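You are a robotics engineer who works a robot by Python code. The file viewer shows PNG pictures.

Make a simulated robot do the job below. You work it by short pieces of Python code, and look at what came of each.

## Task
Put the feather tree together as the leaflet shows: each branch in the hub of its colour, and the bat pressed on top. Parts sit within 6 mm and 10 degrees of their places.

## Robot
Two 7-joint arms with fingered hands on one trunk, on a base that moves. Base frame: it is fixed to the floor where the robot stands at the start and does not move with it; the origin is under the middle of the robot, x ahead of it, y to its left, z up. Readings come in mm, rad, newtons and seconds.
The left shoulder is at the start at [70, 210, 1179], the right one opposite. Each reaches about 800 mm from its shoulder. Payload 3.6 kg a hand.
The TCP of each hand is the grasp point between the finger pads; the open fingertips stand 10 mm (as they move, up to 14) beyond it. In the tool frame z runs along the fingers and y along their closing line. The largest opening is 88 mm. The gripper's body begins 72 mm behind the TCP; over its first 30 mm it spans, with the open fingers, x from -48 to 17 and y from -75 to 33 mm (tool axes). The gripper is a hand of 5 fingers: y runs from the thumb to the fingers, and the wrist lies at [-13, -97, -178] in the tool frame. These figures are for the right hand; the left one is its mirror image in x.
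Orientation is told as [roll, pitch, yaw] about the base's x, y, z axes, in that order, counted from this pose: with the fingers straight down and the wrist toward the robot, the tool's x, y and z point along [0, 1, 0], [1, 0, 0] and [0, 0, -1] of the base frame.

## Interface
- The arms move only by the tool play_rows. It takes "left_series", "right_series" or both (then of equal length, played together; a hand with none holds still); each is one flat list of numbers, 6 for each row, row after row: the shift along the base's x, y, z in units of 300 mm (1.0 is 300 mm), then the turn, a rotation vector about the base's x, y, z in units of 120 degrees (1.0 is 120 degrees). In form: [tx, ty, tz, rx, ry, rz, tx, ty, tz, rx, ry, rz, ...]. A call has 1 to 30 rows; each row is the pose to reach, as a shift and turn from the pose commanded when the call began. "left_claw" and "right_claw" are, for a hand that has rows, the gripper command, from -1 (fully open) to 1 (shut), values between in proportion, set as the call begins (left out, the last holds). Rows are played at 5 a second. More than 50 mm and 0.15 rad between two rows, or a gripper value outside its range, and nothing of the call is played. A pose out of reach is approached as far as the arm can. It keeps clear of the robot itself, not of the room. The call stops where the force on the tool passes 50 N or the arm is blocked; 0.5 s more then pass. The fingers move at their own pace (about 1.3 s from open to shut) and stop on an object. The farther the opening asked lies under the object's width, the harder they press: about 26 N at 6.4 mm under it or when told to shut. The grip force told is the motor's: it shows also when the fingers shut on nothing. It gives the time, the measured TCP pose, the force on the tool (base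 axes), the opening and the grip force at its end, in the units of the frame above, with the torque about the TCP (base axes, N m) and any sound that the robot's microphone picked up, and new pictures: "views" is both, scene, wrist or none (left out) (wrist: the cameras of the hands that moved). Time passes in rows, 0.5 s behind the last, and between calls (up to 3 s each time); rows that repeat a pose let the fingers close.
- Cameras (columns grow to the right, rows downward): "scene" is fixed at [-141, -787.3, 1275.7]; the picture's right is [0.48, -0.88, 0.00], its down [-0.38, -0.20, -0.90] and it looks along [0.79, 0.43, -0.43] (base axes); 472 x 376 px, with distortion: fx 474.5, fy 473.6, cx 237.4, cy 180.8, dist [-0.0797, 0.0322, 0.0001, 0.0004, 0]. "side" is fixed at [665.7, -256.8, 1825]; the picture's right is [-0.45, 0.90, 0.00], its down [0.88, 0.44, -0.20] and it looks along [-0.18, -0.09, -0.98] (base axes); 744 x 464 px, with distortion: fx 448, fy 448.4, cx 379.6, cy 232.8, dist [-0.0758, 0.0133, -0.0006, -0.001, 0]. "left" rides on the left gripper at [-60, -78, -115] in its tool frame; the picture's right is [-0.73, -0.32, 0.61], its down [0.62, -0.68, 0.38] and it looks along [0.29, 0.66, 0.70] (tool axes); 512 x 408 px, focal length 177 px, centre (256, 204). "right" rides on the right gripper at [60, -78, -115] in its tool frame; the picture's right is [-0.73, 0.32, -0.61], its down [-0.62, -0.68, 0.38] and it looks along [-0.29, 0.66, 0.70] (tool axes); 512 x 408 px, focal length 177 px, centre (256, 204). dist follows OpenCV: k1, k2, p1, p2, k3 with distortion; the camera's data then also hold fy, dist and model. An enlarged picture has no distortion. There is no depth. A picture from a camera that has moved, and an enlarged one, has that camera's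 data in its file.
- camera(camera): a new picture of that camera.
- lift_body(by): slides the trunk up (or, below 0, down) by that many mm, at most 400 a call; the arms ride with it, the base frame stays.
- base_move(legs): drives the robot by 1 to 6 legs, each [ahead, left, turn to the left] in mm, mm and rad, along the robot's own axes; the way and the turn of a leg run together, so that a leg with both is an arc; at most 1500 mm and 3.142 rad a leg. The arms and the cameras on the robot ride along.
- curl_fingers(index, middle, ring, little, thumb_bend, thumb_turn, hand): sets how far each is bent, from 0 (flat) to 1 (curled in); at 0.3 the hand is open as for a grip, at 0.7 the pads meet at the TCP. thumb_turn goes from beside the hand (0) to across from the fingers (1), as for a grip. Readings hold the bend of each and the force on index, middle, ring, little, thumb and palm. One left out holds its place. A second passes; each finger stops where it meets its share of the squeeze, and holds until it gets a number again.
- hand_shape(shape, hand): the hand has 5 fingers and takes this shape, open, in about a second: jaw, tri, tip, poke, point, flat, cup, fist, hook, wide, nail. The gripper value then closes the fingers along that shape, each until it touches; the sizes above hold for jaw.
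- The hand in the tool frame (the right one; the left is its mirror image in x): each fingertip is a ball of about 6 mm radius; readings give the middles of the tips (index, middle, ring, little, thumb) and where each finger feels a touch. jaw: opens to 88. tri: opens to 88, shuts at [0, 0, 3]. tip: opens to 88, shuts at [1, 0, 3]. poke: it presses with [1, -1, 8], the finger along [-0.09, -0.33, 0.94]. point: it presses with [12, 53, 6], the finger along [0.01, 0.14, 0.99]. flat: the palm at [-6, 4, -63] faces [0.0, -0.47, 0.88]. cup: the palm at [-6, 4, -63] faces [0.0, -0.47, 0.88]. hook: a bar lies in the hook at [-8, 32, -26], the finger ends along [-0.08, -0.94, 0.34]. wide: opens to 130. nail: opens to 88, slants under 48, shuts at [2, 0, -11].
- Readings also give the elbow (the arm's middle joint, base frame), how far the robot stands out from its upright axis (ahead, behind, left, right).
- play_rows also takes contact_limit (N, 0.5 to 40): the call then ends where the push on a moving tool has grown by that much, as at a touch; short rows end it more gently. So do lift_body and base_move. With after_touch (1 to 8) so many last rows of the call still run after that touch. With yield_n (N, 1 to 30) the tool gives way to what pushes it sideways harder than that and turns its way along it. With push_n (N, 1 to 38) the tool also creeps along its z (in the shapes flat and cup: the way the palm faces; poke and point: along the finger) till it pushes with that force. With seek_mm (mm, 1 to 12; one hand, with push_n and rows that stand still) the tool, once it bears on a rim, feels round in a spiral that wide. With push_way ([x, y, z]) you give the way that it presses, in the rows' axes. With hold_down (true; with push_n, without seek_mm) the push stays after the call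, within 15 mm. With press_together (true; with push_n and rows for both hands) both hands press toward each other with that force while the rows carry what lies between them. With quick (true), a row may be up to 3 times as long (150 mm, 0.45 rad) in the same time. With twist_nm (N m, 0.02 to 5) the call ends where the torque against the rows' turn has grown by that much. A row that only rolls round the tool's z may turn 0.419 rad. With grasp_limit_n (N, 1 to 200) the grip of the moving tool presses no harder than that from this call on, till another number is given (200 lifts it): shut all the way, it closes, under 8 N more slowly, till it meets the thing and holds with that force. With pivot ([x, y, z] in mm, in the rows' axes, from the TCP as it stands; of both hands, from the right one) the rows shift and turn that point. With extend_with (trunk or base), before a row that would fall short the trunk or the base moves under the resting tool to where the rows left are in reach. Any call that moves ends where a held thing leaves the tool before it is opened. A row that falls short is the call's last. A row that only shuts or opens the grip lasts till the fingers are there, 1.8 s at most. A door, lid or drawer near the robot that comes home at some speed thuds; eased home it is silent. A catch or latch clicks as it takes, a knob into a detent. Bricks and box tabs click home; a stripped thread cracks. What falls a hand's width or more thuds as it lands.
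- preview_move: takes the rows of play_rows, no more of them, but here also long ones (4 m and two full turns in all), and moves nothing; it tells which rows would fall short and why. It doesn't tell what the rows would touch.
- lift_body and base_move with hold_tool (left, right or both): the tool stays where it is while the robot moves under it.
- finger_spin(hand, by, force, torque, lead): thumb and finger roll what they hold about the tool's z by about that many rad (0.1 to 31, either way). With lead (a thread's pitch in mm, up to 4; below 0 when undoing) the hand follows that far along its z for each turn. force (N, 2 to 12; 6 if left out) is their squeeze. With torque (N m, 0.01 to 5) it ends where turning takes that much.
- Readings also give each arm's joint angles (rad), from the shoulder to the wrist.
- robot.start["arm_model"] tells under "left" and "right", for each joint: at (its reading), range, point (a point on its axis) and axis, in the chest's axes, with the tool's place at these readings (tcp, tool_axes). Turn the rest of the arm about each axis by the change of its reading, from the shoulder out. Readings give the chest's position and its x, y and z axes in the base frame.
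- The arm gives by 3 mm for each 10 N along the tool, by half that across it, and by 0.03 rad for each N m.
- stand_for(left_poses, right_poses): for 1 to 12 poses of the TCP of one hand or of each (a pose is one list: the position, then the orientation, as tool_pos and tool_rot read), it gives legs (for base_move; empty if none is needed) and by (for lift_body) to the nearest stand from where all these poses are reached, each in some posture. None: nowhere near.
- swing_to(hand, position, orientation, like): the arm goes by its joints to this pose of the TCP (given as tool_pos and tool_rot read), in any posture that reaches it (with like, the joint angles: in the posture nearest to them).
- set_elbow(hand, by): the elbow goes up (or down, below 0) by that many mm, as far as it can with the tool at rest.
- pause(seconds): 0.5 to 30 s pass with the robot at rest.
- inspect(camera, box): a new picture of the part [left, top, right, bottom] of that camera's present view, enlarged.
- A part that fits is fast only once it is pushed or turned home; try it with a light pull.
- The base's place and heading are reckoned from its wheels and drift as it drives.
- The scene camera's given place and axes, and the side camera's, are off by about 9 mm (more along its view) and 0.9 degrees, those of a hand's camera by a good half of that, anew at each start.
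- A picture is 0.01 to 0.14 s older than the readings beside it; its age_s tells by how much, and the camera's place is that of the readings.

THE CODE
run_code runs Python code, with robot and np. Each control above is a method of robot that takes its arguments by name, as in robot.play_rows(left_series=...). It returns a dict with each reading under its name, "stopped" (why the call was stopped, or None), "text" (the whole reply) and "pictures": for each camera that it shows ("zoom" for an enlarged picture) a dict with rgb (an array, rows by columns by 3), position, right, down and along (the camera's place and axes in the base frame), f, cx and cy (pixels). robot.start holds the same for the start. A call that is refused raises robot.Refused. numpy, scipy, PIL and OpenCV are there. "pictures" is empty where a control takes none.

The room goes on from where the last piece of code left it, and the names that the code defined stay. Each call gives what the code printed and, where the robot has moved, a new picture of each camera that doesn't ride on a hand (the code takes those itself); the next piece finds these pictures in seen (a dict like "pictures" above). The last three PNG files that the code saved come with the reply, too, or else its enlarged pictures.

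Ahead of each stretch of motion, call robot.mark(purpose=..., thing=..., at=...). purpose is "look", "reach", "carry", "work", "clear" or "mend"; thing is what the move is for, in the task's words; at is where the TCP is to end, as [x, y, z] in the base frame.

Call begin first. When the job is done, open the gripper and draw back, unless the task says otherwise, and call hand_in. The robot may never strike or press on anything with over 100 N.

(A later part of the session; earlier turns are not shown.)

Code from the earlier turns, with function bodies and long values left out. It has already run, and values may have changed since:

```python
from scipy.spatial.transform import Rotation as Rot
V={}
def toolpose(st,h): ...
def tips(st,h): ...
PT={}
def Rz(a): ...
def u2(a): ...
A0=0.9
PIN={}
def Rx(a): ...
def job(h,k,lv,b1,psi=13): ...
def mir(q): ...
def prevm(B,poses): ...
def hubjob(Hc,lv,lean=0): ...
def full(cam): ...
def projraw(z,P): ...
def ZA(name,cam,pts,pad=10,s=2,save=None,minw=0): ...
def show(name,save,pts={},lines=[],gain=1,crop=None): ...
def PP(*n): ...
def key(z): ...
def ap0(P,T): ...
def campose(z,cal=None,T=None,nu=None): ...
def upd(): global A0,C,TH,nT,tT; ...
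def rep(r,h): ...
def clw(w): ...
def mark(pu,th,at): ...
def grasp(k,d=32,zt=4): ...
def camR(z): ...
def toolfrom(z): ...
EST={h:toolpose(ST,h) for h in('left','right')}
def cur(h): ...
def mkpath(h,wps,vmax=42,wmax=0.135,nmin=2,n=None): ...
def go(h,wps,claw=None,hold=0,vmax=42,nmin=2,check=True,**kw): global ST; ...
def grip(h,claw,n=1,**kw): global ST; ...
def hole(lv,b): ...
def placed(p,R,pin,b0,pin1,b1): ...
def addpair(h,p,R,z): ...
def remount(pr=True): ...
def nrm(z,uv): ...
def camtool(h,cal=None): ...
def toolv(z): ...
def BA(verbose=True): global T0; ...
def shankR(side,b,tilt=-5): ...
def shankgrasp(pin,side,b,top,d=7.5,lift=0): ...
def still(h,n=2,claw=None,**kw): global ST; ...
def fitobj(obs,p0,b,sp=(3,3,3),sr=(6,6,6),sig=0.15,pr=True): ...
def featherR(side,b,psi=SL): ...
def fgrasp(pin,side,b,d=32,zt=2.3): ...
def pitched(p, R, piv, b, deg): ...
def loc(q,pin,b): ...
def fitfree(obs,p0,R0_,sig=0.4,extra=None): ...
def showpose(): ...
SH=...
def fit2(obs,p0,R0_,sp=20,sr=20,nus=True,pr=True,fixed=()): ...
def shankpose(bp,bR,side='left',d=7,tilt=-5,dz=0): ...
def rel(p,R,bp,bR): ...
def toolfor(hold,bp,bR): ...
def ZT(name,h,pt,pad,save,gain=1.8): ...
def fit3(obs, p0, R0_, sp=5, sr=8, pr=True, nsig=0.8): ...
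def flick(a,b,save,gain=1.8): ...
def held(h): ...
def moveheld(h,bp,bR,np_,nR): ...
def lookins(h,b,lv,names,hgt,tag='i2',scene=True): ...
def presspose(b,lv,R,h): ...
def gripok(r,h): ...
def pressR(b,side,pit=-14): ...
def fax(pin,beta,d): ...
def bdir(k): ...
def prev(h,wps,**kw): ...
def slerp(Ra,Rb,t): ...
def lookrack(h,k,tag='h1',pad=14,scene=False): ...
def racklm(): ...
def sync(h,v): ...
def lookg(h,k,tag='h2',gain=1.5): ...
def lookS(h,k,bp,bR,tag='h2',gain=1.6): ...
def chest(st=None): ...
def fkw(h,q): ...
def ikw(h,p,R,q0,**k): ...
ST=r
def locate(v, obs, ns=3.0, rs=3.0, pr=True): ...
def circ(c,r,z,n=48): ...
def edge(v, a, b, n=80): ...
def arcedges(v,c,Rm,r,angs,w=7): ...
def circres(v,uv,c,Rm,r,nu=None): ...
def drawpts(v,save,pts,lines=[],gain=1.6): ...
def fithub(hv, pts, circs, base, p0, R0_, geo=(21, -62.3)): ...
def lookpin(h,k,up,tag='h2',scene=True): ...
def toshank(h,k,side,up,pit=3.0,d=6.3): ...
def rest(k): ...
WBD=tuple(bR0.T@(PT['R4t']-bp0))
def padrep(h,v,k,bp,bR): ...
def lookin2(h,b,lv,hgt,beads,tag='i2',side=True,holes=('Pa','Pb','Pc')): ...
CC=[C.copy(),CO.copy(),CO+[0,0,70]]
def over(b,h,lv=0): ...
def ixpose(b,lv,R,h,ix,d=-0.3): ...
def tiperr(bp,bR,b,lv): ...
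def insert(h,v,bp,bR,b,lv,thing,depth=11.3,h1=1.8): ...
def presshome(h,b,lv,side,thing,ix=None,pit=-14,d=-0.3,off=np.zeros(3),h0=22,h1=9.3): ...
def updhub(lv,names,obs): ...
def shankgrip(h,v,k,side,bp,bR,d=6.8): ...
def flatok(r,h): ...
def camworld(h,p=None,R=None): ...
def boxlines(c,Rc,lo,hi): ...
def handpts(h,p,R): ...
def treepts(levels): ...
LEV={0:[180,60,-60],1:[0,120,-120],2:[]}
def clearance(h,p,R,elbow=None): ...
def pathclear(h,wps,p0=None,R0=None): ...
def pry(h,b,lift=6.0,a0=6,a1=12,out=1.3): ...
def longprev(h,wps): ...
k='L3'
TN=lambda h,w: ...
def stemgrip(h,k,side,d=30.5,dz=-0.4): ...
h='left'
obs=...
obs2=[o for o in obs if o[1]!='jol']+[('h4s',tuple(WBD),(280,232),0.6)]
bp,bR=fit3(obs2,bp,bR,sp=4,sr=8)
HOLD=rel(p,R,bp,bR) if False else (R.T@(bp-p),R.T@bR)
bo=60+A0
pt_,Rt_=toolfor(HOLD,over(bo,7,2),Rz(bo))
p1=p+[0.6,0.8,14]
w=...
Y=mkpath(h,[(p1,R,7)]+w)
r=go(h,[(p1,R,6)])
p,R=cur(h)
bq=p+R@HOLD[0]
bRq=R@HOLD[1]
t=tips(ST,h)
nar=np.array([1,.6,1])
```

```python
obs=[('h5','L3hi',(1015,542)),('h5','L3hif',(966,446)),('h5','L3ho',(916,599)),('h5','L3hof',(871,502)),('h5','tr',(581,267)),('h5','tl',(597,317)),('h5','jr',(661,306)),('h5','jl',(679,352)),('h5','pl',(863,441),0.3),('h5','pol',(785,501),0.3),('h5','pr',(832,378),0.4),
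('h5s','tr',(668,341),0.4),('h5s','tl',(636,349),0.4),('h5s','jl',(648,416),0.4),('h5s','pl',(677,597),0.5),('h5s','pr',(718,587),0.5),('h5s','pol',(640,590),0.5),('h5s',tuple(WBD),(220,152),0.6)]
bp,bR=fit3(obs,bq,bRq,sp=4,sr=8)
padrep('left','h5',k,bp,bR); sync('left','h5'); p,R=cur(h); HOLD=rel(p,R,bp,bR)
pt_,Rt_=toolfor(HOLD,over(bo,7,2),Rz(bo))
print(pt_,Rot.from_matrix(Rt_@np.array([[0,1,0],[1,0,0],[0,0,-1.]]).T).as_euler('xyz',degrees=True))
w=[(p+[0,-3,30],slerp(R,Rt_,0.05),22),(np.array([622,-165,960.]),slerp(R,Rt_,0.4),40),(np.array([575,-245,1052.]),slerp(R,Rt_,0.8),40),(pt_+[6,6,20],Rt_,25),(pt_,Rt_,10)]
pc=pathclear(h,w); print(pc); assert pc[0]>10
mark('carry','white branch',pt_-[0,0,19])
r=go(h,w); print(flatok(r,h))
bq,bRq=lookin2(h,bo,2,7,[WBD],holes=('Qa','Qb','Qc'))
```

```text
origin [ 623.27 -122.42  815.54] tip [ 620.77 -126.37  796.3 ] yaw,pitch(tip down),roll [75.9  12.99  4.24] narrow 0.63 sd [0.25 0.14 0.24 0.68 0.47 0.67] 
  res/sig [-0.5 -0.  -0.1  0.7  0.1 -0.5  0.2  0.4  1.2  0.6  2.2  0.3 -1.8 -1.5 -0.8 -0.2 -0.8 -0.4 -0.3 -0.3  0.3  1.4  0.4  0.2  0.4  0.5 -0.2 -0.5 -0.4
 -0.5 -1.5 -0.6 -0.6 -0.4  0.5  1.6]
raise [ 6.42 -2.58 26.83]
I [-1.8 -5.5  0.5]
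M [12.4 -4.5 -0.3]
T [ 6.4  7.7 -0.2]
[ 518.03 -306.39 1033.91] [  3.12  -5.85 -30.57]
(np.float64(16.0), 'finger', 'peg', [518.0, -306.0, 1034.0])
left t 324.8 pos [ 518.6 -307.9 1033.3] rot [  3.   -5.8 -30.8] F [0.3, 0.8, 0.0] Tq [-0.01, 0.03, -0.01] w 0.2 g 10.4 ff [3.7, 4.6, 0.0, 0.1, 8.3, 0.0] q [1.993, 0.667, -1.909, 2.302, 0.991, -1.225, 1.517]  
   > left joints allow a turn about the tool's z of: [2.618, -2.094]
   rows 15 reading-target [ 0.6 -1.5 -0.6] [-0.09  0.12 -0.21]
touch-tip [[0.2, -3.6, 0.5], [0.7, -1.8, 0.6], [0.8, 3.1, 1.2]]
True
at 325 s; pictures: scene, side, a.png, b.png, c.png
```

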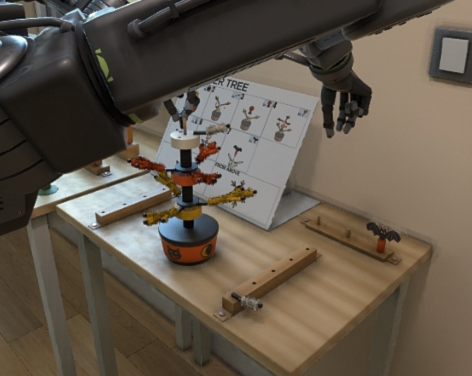

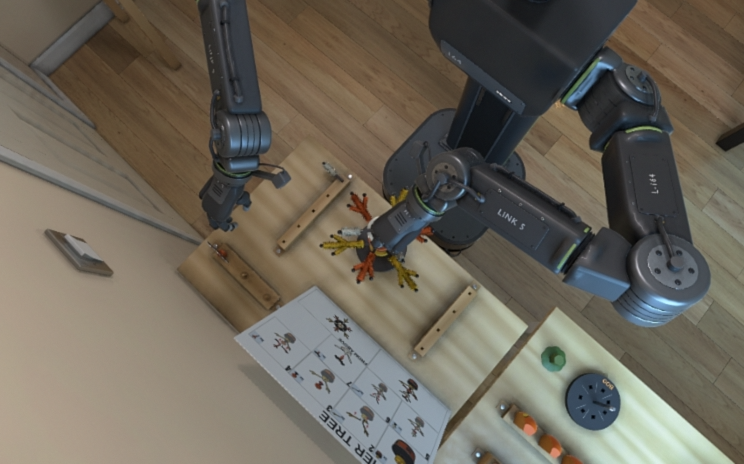

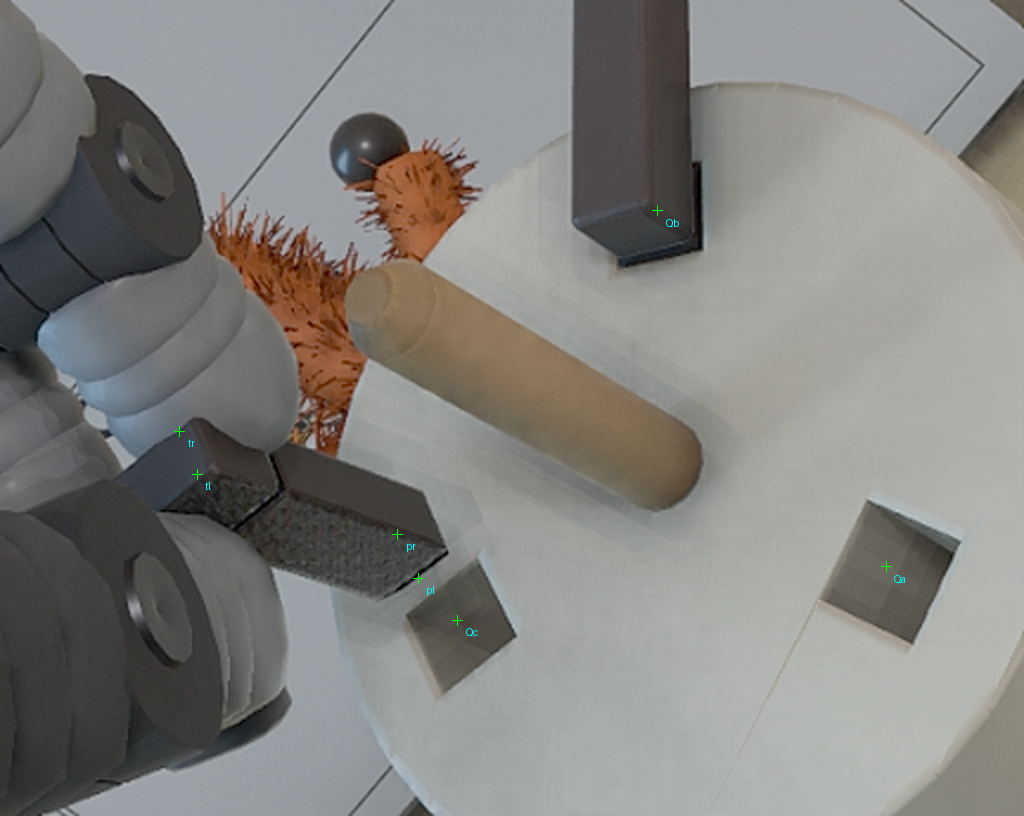

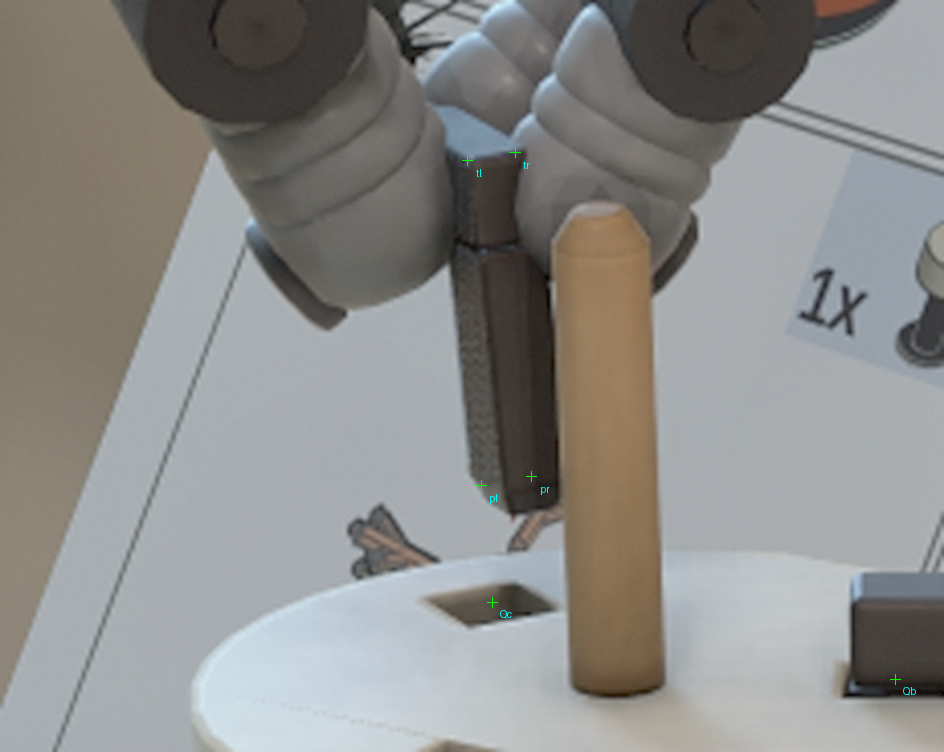

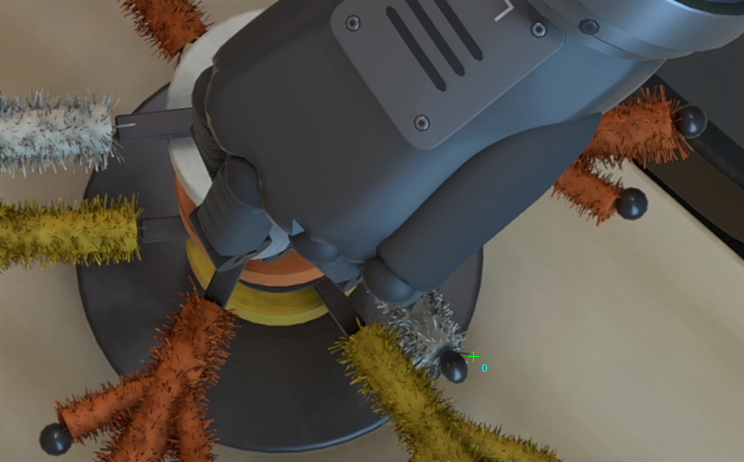

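```python
obs=[('i2','Qa',(891,570)),('i2','Qc',(461,626)),('i2','tr',(196,418),0.3),('i2','tl',(205,468),0.3),('i2','jr',(271,452),0.3),('i2','jl',(283,490),0.3),('i2','pr',(424,493),0.3),('i2','pl',(447,551)),('i2','pol',(386,598),0.3),
('i2s','tl',(469,165),0.4),('i2s','tr',(518,153),0.4),('i2s','jl',(476,249),0.4),('i2s','pl',(503,491),0.4),('i2s','pol',(472,478),0.5),('i2t',tuple(WBD),(455,367),0.8)]
bp,bR=fit3(obs,bq,bRq,sp=4,sr=8); print('tiperr',tiperr(bp,bR,bo,2))
padrep('left','i2',k,bp,bR)
nar=np.array([1,.6,1])
M={n:bp+bR@(np.array(SH[n])*nar) for n in('tl','tr','jr','jl','pl','pol','pr','pt')}|{n:PT[n] for n in('Qa','Qc')}
show('i2','a.png',M,gain=1.7); show('i2s','b.png',M,gain=1.7)
```

```text
origin [ 516.43 -312.52 1031.51] tip [ 516.44 -314.23 1011.78] yaw,pitch(tip down),roll [56.31  4.13 -2.77] narrow 0.66 sd [0.31 0.18 0.23 0.68 0.66 0.78] 
  res/sig [-0.2  0.1 -0.1 -0.7  0.3  0.8  1.7  0.5 -2.  -1.9 -0.7  0.5  0.8  1.5  0.4 -0.4 -0.4  0.  -0.1 -0.3  0.3  0.1  0.2 -0.1  0.4  0.2  0.2 -0.7 -0.
 -0.1]
tiperr [-2.99 -0.73  7.2 ]
raise [-205.6    48.41  242.79]
I [-1.2 -5.9 -1.5]
M [11.7 -4.7  0.1]
T [ 5.6  6.2 -1.6]
at 325 s; pictures: a.png, b.png
```

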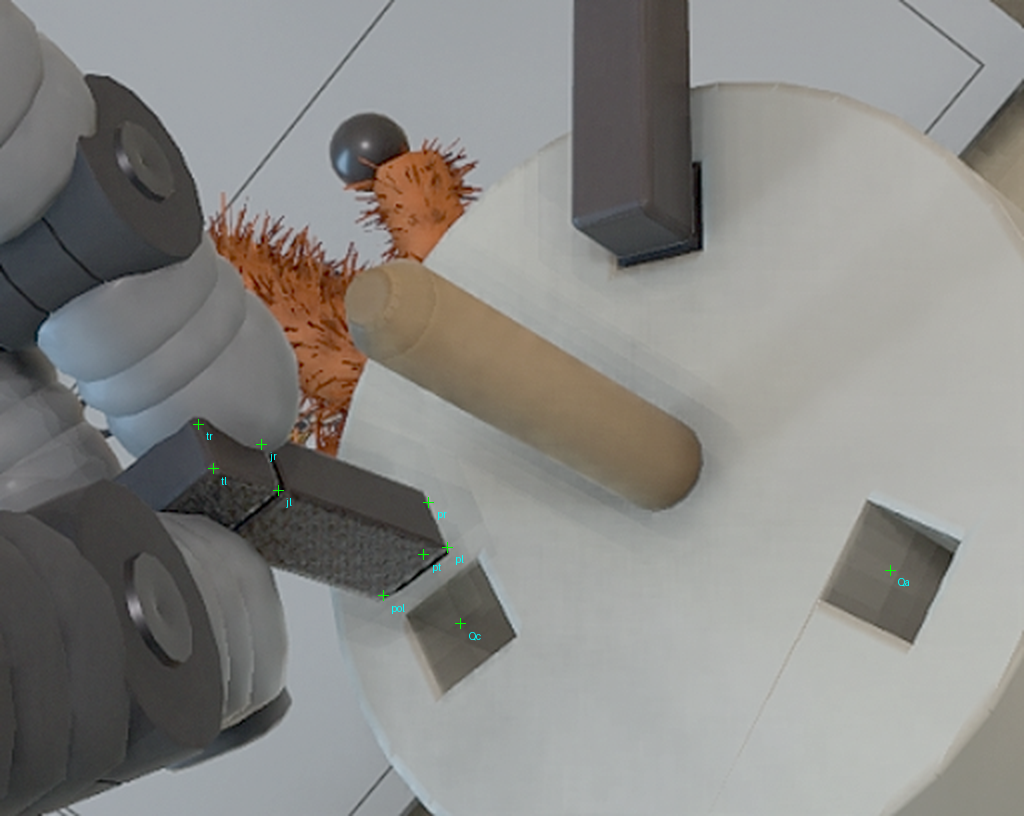

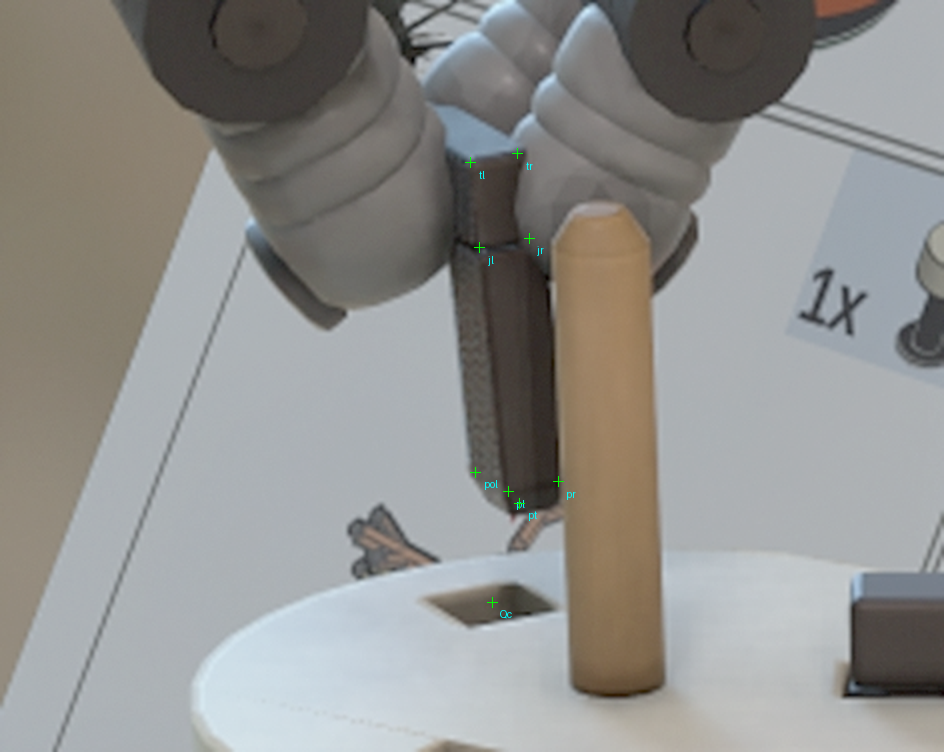

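```python
sync(h,'i2'); p1,R1=moveheld(h,bp,bR,over(bo,2.6,2),Rz(bo))
mark('carry','white branch',p1-[0,0,14])
r=go(h,[(p1,R1,2.5)],contact_limit=4); flatok(r,h)
bq,bRq=lookin2(h,bo,2,2.6,[WBD],tag='i3',holes=('Qa','Qb','Qc'))
```

```text
left t 326.3 pos [ 517.9 -308.2 1029.8] rot [  7.5  -3.2 -26.2] F [0.1, 0.0, 0.2] Tq [0.03, 0.02, -0.03] w 0.1 g 10.3 ff [3.6, 4.7, 0.1, 0.1, 8.4, 0.0] q [2.072, 0.555, -1.974, 2.257, 1.084, -1.288, 1.587]  
   > left joints allow a turn about the tool's z of: [2.618, -1.745]
   rows 2 reading-target [-1.4 -1.3  1.5] [ 0.14  0.03 -0.12]
touch-tip [[0.9, -3.6, 0.7], [0.6, -2.0, 1.0], [0.1, 3.5, 0.2]]
at 326 s; pictures: scene, side, a.png, b.png, c.png
```

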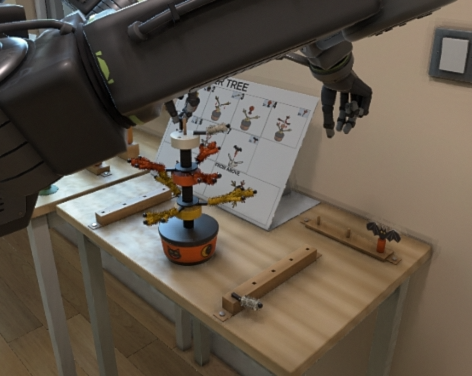

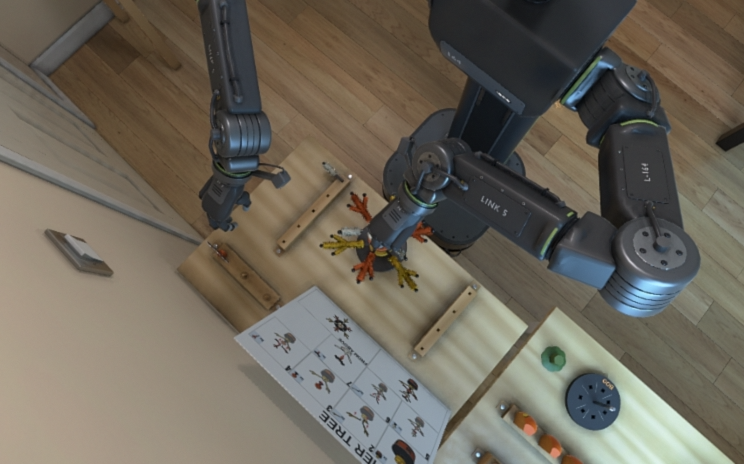

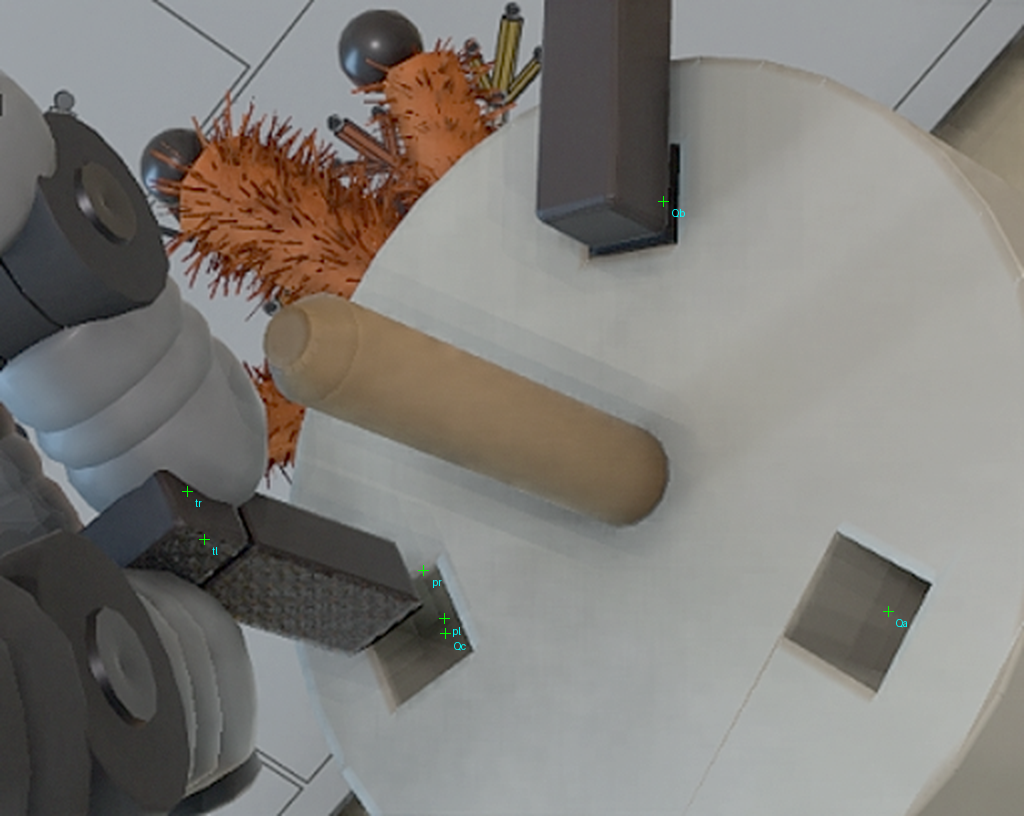

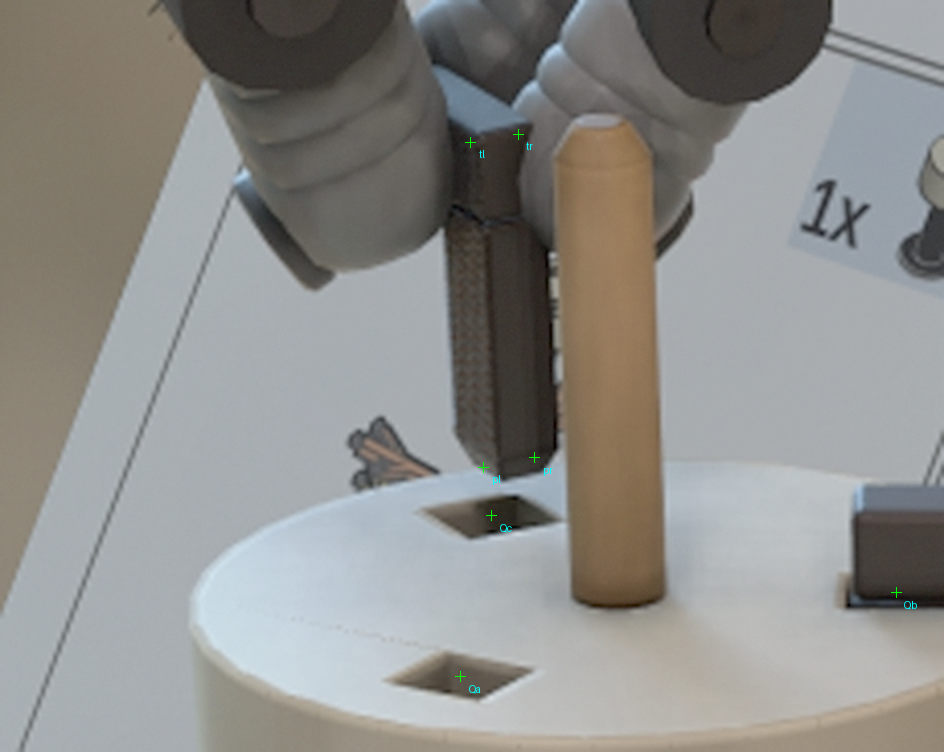

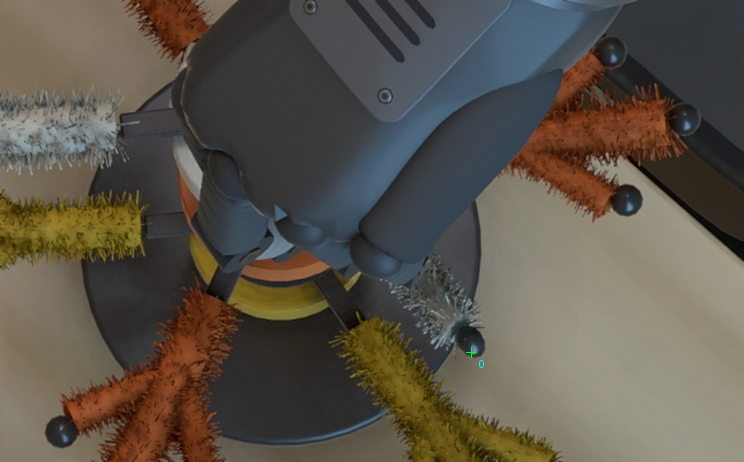

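```python
obs=[('i3','Qa',(858,610)),('i3','Qc',(417,635)),('i3','tr',(161,470),0.3),('i3','tl',(177,522),0.3),('i3','jr',(240,508),0.4),('i3','jl',(250,546),0.3),('i3','pr',(393,542),0.3),('i3','pl',(422,603)),('i3','pol',(358,652),0.3),
('i3s','tl',(478,134),0.4),('i3s','tr',(531,123),0.4),('i3s','jl',(482,224),0.4),('i3s','pl',(495,459),0.4),('i3s','pr',(556,444),0.4),('i3s','pol',(455,437),0.5),('i3t',tuple(WBD),(470,341),0.8)]
bp,bR=fit3(obs,bq,bRq,sp=4,sr=8); print('tiperr',tiperr(bp,bR,bo,2))
padrep('left','i3',k,bp,bR); print(toolv(V['i3'])[0],cur(h)[0])
```

```text
origin [ 516.52 -312.5  1027.9 ] tip [ 517.01 -312.6  1008.11] yaw,pitch(tip down),roll [62.   -0.41 -1.38] narrow 0.71 sd [0.33 0.21 0.23 0.65 0.65 0.8 ] 
  res/sig [-0.2  0.5  0.5 -0.1  0.3  0.3  1.1  0.6 -1.8 -2.5 -0.1  0.1  0.9  0.9 -0.1 -0.5 -0.5  0.1 -0.1  0.3 -0.1  0.3 -0.1 -0.7  0.2 -0.  -0.5  0.4  0.
 -0.4  0.5  0.6]
tiperr [-1.28 -0.45  3.53]
raise [-205.55   48.33  239.19]
I [-1.5 -5.3 -1. ]
M [11.4 -4.3  0.6]
T [ 5.4  6.7 -0.8]
[ 517.96 -308.11 1029.87] [ 519.28 -306.89 1028.26]
at 326 s; pictures: none, as the robot has not moved
```

```python
r=insert(h,'i3',bp,bR,bo,2,'white branch',depth=12,h1=1.8)
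print(r['stopped'])
bq,bRq=lookin2(h,bo,2,-12,[WBD],tag='i4',holes=('Qa','Qb','Qc'),side=False)
```

```text
left t 328.0 pos [ 520.8 -304.6 1015.8] rot [  7.1  -1.9 -27.2] F [-0.2, 0.0, 3.0] Tq [0.01, 0.02, 0.03] w 0.5 g 9.7 ff [4.3, 4.9, 0.0, 0.1, 11.1, 0.1] q [2.093, 0.546, -2.054, 2.248, 1.072, -1.208, 1.593]  
   > left joints allow a turn about the tool's z of: [2.618, -1.745]
   rows 7 reading-target [2.  2.3 1.5] [ 0.07 -0.02 -0.26]
touch-tip z [0.4, 1.6, 1.1]
None
at 328 s; pictures: scene, side, a.png, b.png
```

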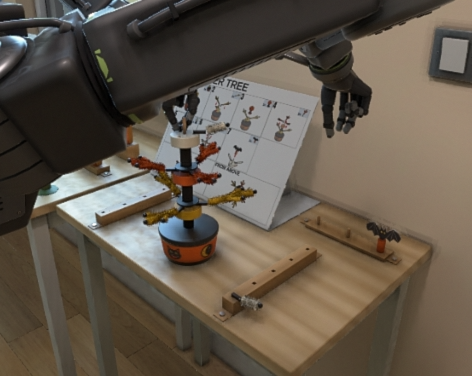

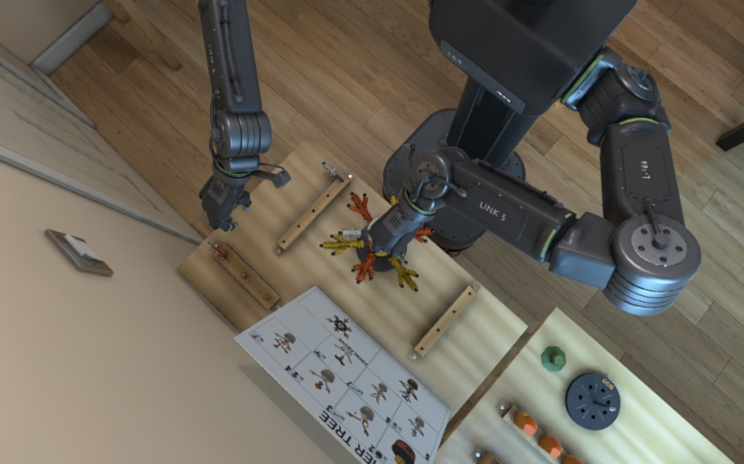

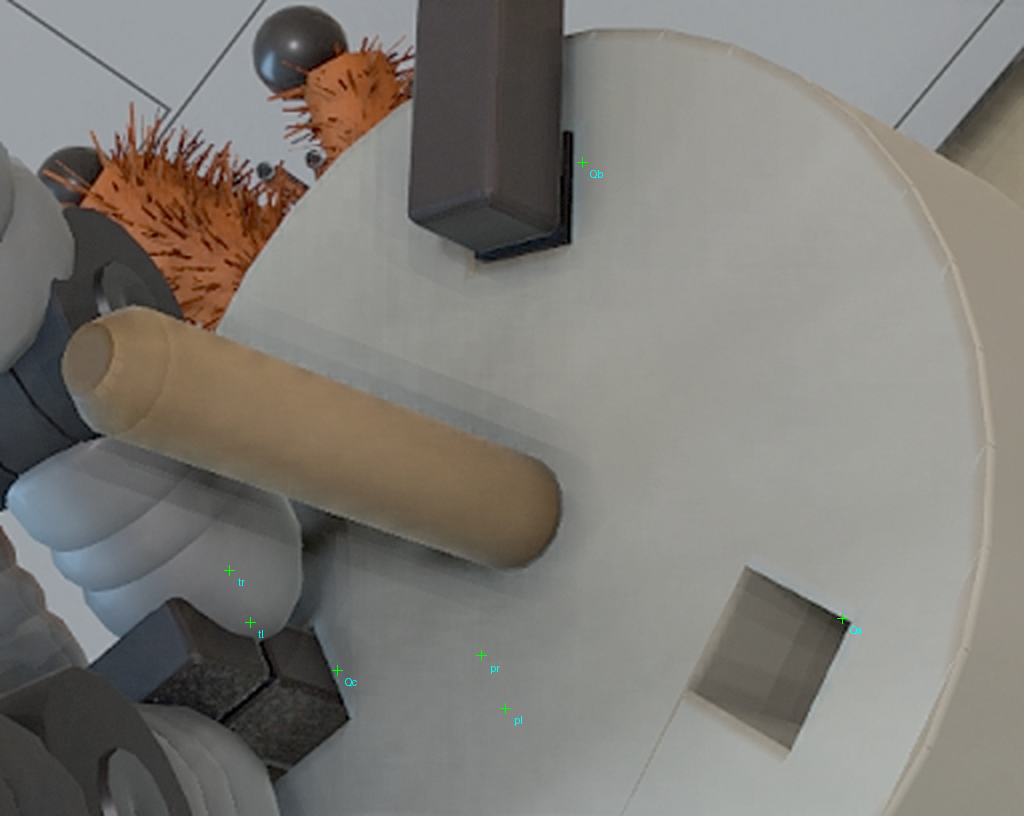

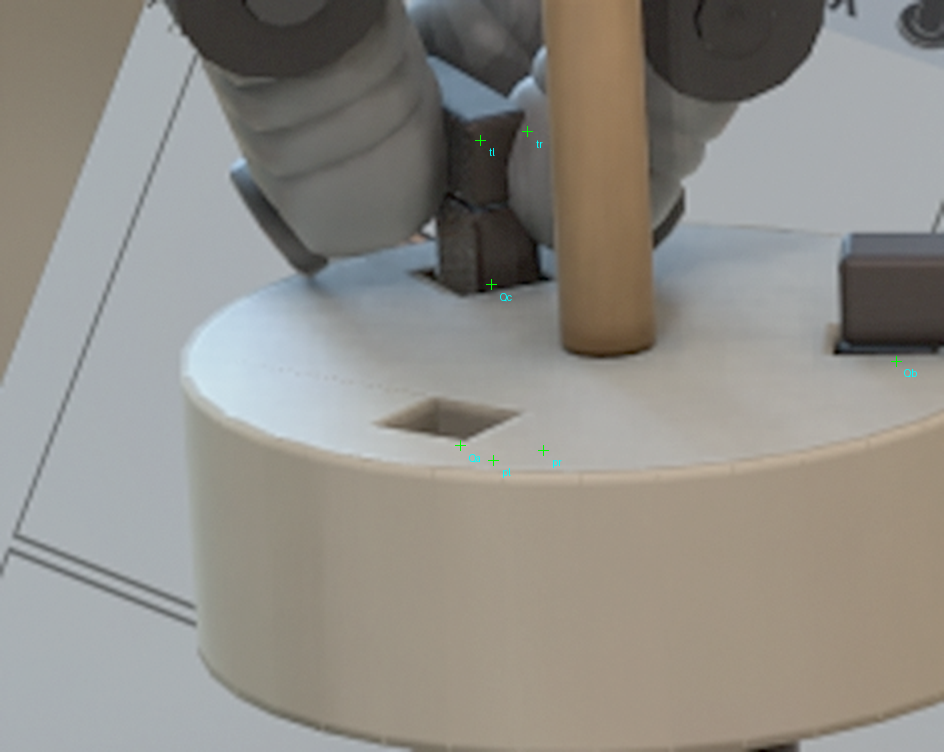

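```python
p,R=toolpose(ST,h); EST[h]=(p,cur(h)[1])
r=presshome(h,bo,2,'left','white branch',pit=-10,d=1.3,h0=21.5,h1=9)
print(r['stopped'], r.get('left_touch'), r['left_fingertips'])
t=tips(ST,h); print(loc(t[0],CC[2]+17*u2(bo),bo))
ZA('p1',h,[PT['Qa'],PT['Qb'],PT['Qc'],t[0],t[4]],10,2); show('p1','a.png',{n:PT[n] for n in('Qa','Qb','Qc')},gain=1.6)
ZA('p1s','scene',[PT['Qc']+[0,0,2]],14,2); show('p1s','b.png',{n:PT[n] for n in('Qa','Qb','Qc')},gain=1.6)
```

```text
left t 330.4 pos [ 519.5 -304.5 1031.5] rot [ 10.   -3.6 -29.7] F [-0.4, 0.9, -0.9] Tq [0.0, 0.01, 0.04] w 12.1 g 0.0 ff [0.0, 0.0, 0.1, 0.0, 0.1, 0.0] q [2.131, 0.539, -2.039, 2.271, 1.077, -1.236, 1.557]  
   > left joints allow a turn about the tool's z of: [2.618, -1.745]
   rows 5 reading-target [ 0.9 -1.2 -0.7] [ 0.14  0.36 -0.19]
left t 332.9 pos [ 518.6 -302.6 1019.4] rot [ 10.   -3.6 -29.7] F [-0.6, 0.0, 0.8] Tq [-0.01, -0.02, -0.02] w 0.0 g 9.9 ff [0.0, 0.0, 0.1, 0.0, 0.0, 0.0] q [2.103, 0.538, -2.051, 2.279, 1.035, -1.239, 1.58] STOP stopped in row 7 (left hand): the force on the tool changed by as much as was asked; the commanded pose now lies on the row's line, as far along as the tool got
   > left joints allow a turn about the tool's z of: [2.618, -1.745]
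   > stopped in row 7 (left hand): the force on the tool changed by as much as was asked; the commanded pose now lies on the row's line, as far along as the tool got
   rows 7 reading-target [-0.   0.7  1.7] [ 0.14  0.36 -0.19]
stopped in row 7 (left hand): the force on the tool changed by as much as was asked; the commanded pose now lies on the row's line, as far along as the tool got None [[-8.5, 1.4, 3.6], [8.6, 1.6, 3.1], [21.3, -4.2, -55.0], [30.2, -5.2, -59.3], [0.1, -1.1, 2.2]]
[0.48 1.39 9.9 ]
at 334 s; pictures: scene, side, a.png, b.png
```

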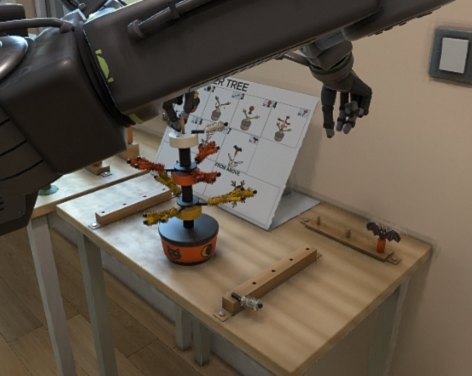

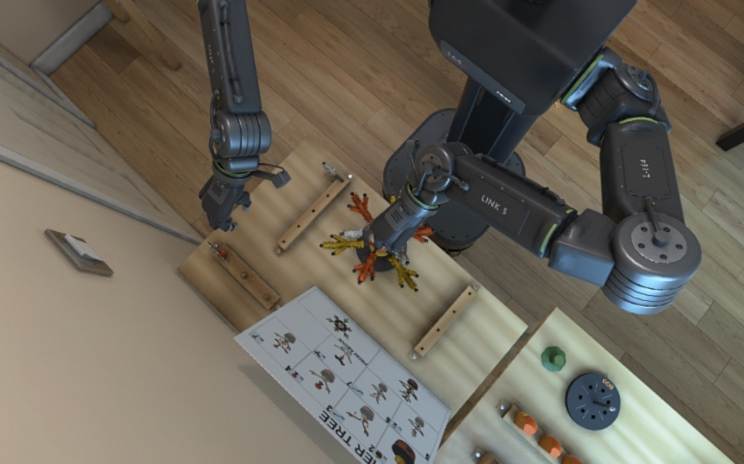

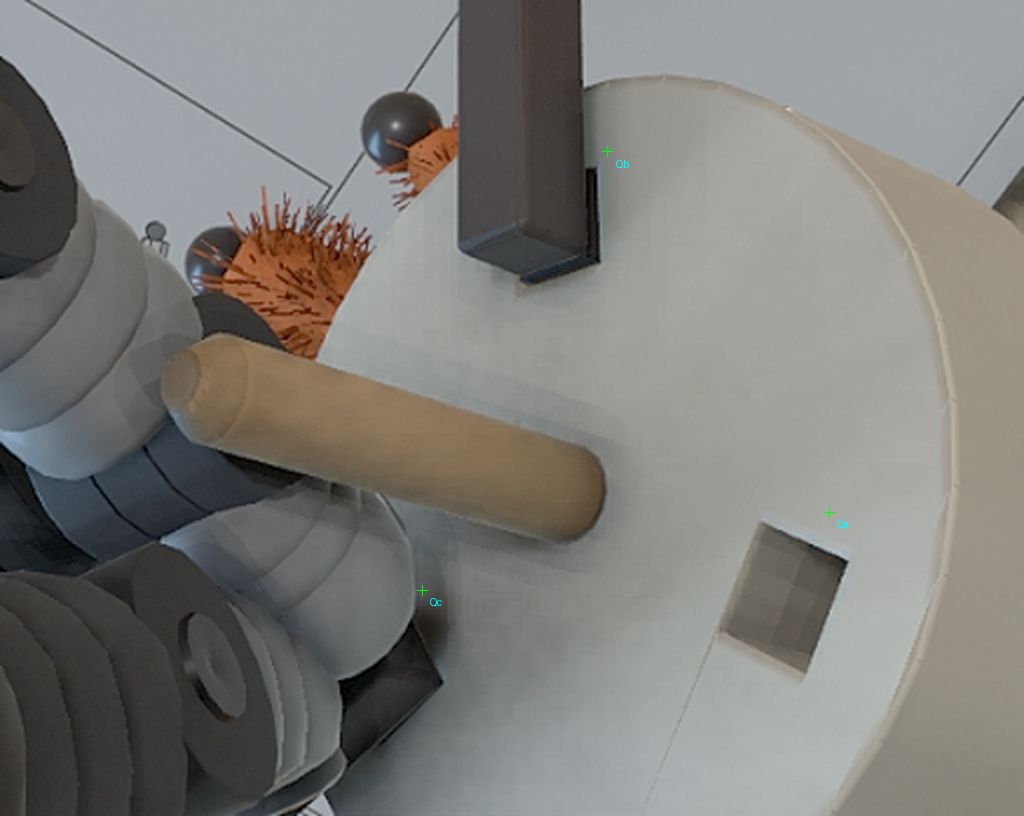

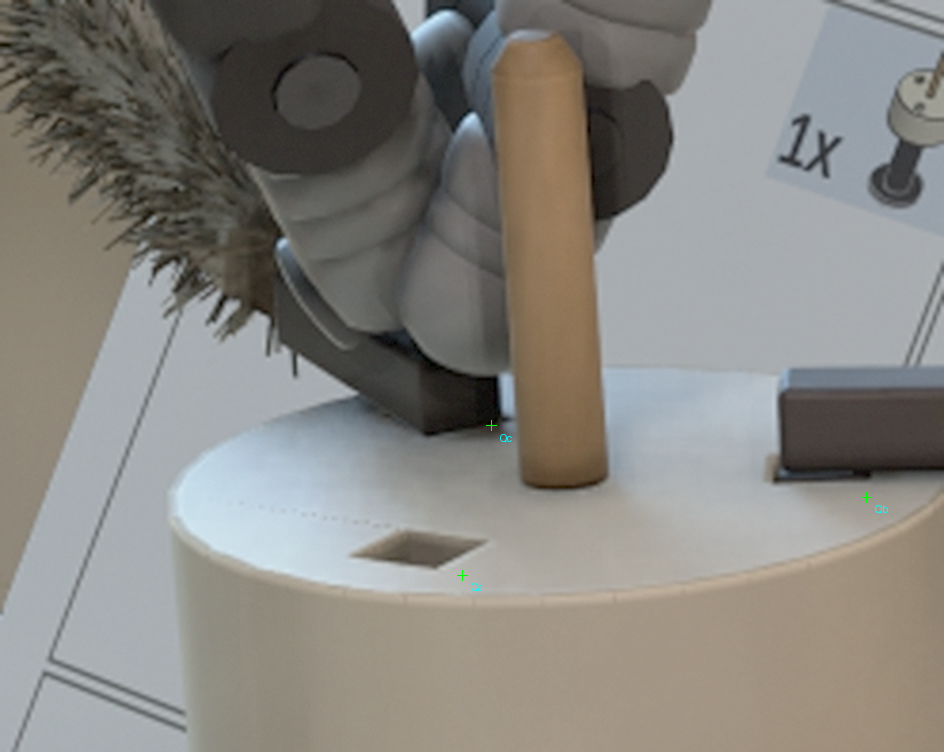

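```python
LEV[2]=[-60,60]
print({k_:v for k_,v in ST.items() if k_ not in('pictures','text')})
print({k_:np.round(v,1) for k_,v in PT.items() if k_.startswith('R1')}, PIN['R1'], WBD)
```

```text
{'stopped': "stopped in row 7 (left hand): the force on the tool changed by as much as was asked; the commanded pose now lies on the row's line, as far along as the tool got", 'clock': 332.9, 'left_tool_pos': [518.6, -302.6, 1019.4], 'left_tool_rot': [0.174, -0.062, -0.518], 'left_force': [-0.6, 0.0, 0.8], 'left_ft_torque': [-0.01, -0.02, -0.02], 'left_grip_width': 0.0, 'left_grasp_force': 9.9, 'left_shape': 'tri', 'left_bend': [0.7, 0.71, 1.0, 1.0, 0.7, 1.0], 'left_finger forces': [0.0, 0.0, 0.1, 0.0, 0.0, 0.0], 'left_fingertips': [[-8.5, 1.4, 3.6], [8.6, 1.6, 3.1], [21.3, -4.2, -55.0], [30.2, -5.2, -59.3], [0.1, -1.1, 2.2]], 'left_joint angles': [2.103, 0.538, -2.051, 2.279, 1.035, -1.239, 1.58], 'left_elbow': [460.0, 0.3, 1305.0], 'right_tool_pos': [604.0, -568.7, 1029.1], 'right_tool_rot': [0.001, 0.0, -0.278], 'right_force': [-0.5, 0.0, -0.2], 'right_ft_torque': [-0.03, 0.01, -0.02], 'right_grip_width': 23.2, 'right_grasp_force': 0.0, 'right_shape': 'tri', 'right_bend': [0.59, 0.6, 0.95, 0.96, 0.59, 1.0], 'right_finger forces': [0.0, 0.0, 0.1, 0.0, 0.0, 0.1], 'right_fingertips': [[7.5, 18.2, 2.7], [-7.0, 18.2, 2.0], [-20.8, -6.4, -47.6], [-30.9, -7.4, -51.5], [0.0, -17.9, 1.8]], 'right_joint angles': [2.056, 0.651, -2.149, 1.696, 1.306, -0.93, 1.183], 'right_elbow': [255.6, -691.8, 1285.5], "left joints allow a turn about the tool's z of": [2.618, -1.745], 'trunk travel left (down, up)': [-712.0, 228.0], 'robot x, y, heading': [65.7, -248.1, -0.269], 'stands out': [658.0, 267.0, 416.0, 454.0], 'chest position': [65.9, -247.9, 1174.0], 'chest axes': [[0.9635, -0.2676, -0.0031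], [0.2676, 0.9635, 0.0003], [0.0029, -0.0011, 1.0]], 'stopped in row 7 (left hand)': "the force on the tool changed by as much as was asked; the commanded pose now lies on the row's line, as far along as the tool got"}
{'R1t': array([ 387.8, -539.6,  800.7]), 'R1hi': array([ 401.6, -479.4,  785.2]), 'R1ho': array([ 399.8, -485.5,  785.2]), 'R1hif': array([ 407.6, -481.1,  785.2]), 'R1hof': array([ 405.9, -487.2,  785.2])} [ 403.74 -483.32  788.38] (np.float64(58.14213206517791), np.float64(7.516475530197068e-15), np.float64(13.628737245813031))
at 334 s; pictures: none, as the robot has not moved
```

```python
k='R1'; b=bdir(k); h='left'
pg,Rg=fgrasp(PIN[k],'right',b,30.5); ph=pg-22*Rg[:,2]
R0m=np.array([[0,1,0],[1,0,0],[0,0,-1.]])
def rpyd(R): return Rot.from_matrix(R@R0m.T).as_euler('xyz',degrees=True).round(1)
print(pg,rpyd(Rg))
p,R=cur(h)
w=[(p+[0,0,14],R,12),(p+[-8,-6,42],slerp(R,Rg,0.1),25),(np.array([430,-400,1040.]),slerp(R,Rg,0.5),42),(np.array([385,-490,930.]),slerp(R,Rg,0.9),42),(ph+[0,0,20],Rg,30),(ph,Rg,12)]
print(pathclear(h,w))
Y=mkpath(h,w); print(len(Y)); pv=robot.preview_move(left_series=[float(v) for v in Y.ravel()]); print(pv['text']); print([x for x in pv])
```

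```text
[ 395.41 -512.13  795.16] [-12.8  -3.9 -14.9]
(np.float64(10.8), 'finger', 'peg', [519.0, -303.0, 1025.0])
16
every row is in reach
left fingertips at the last pose, as now bent (base frame): [[395.0, -517.0, 815.0], [399.0, -502.0, 812.0], [396.0, -474.0, 865.0], [397.0, -464.0, 867.0], [394.0, -508.0, 814.0]]
['stopped', 'text', 'every row is in reach', 'left fingertips at the last pose, as now bent (base frame)', 'pictures']
at 337 s; pictures: scene, side
```

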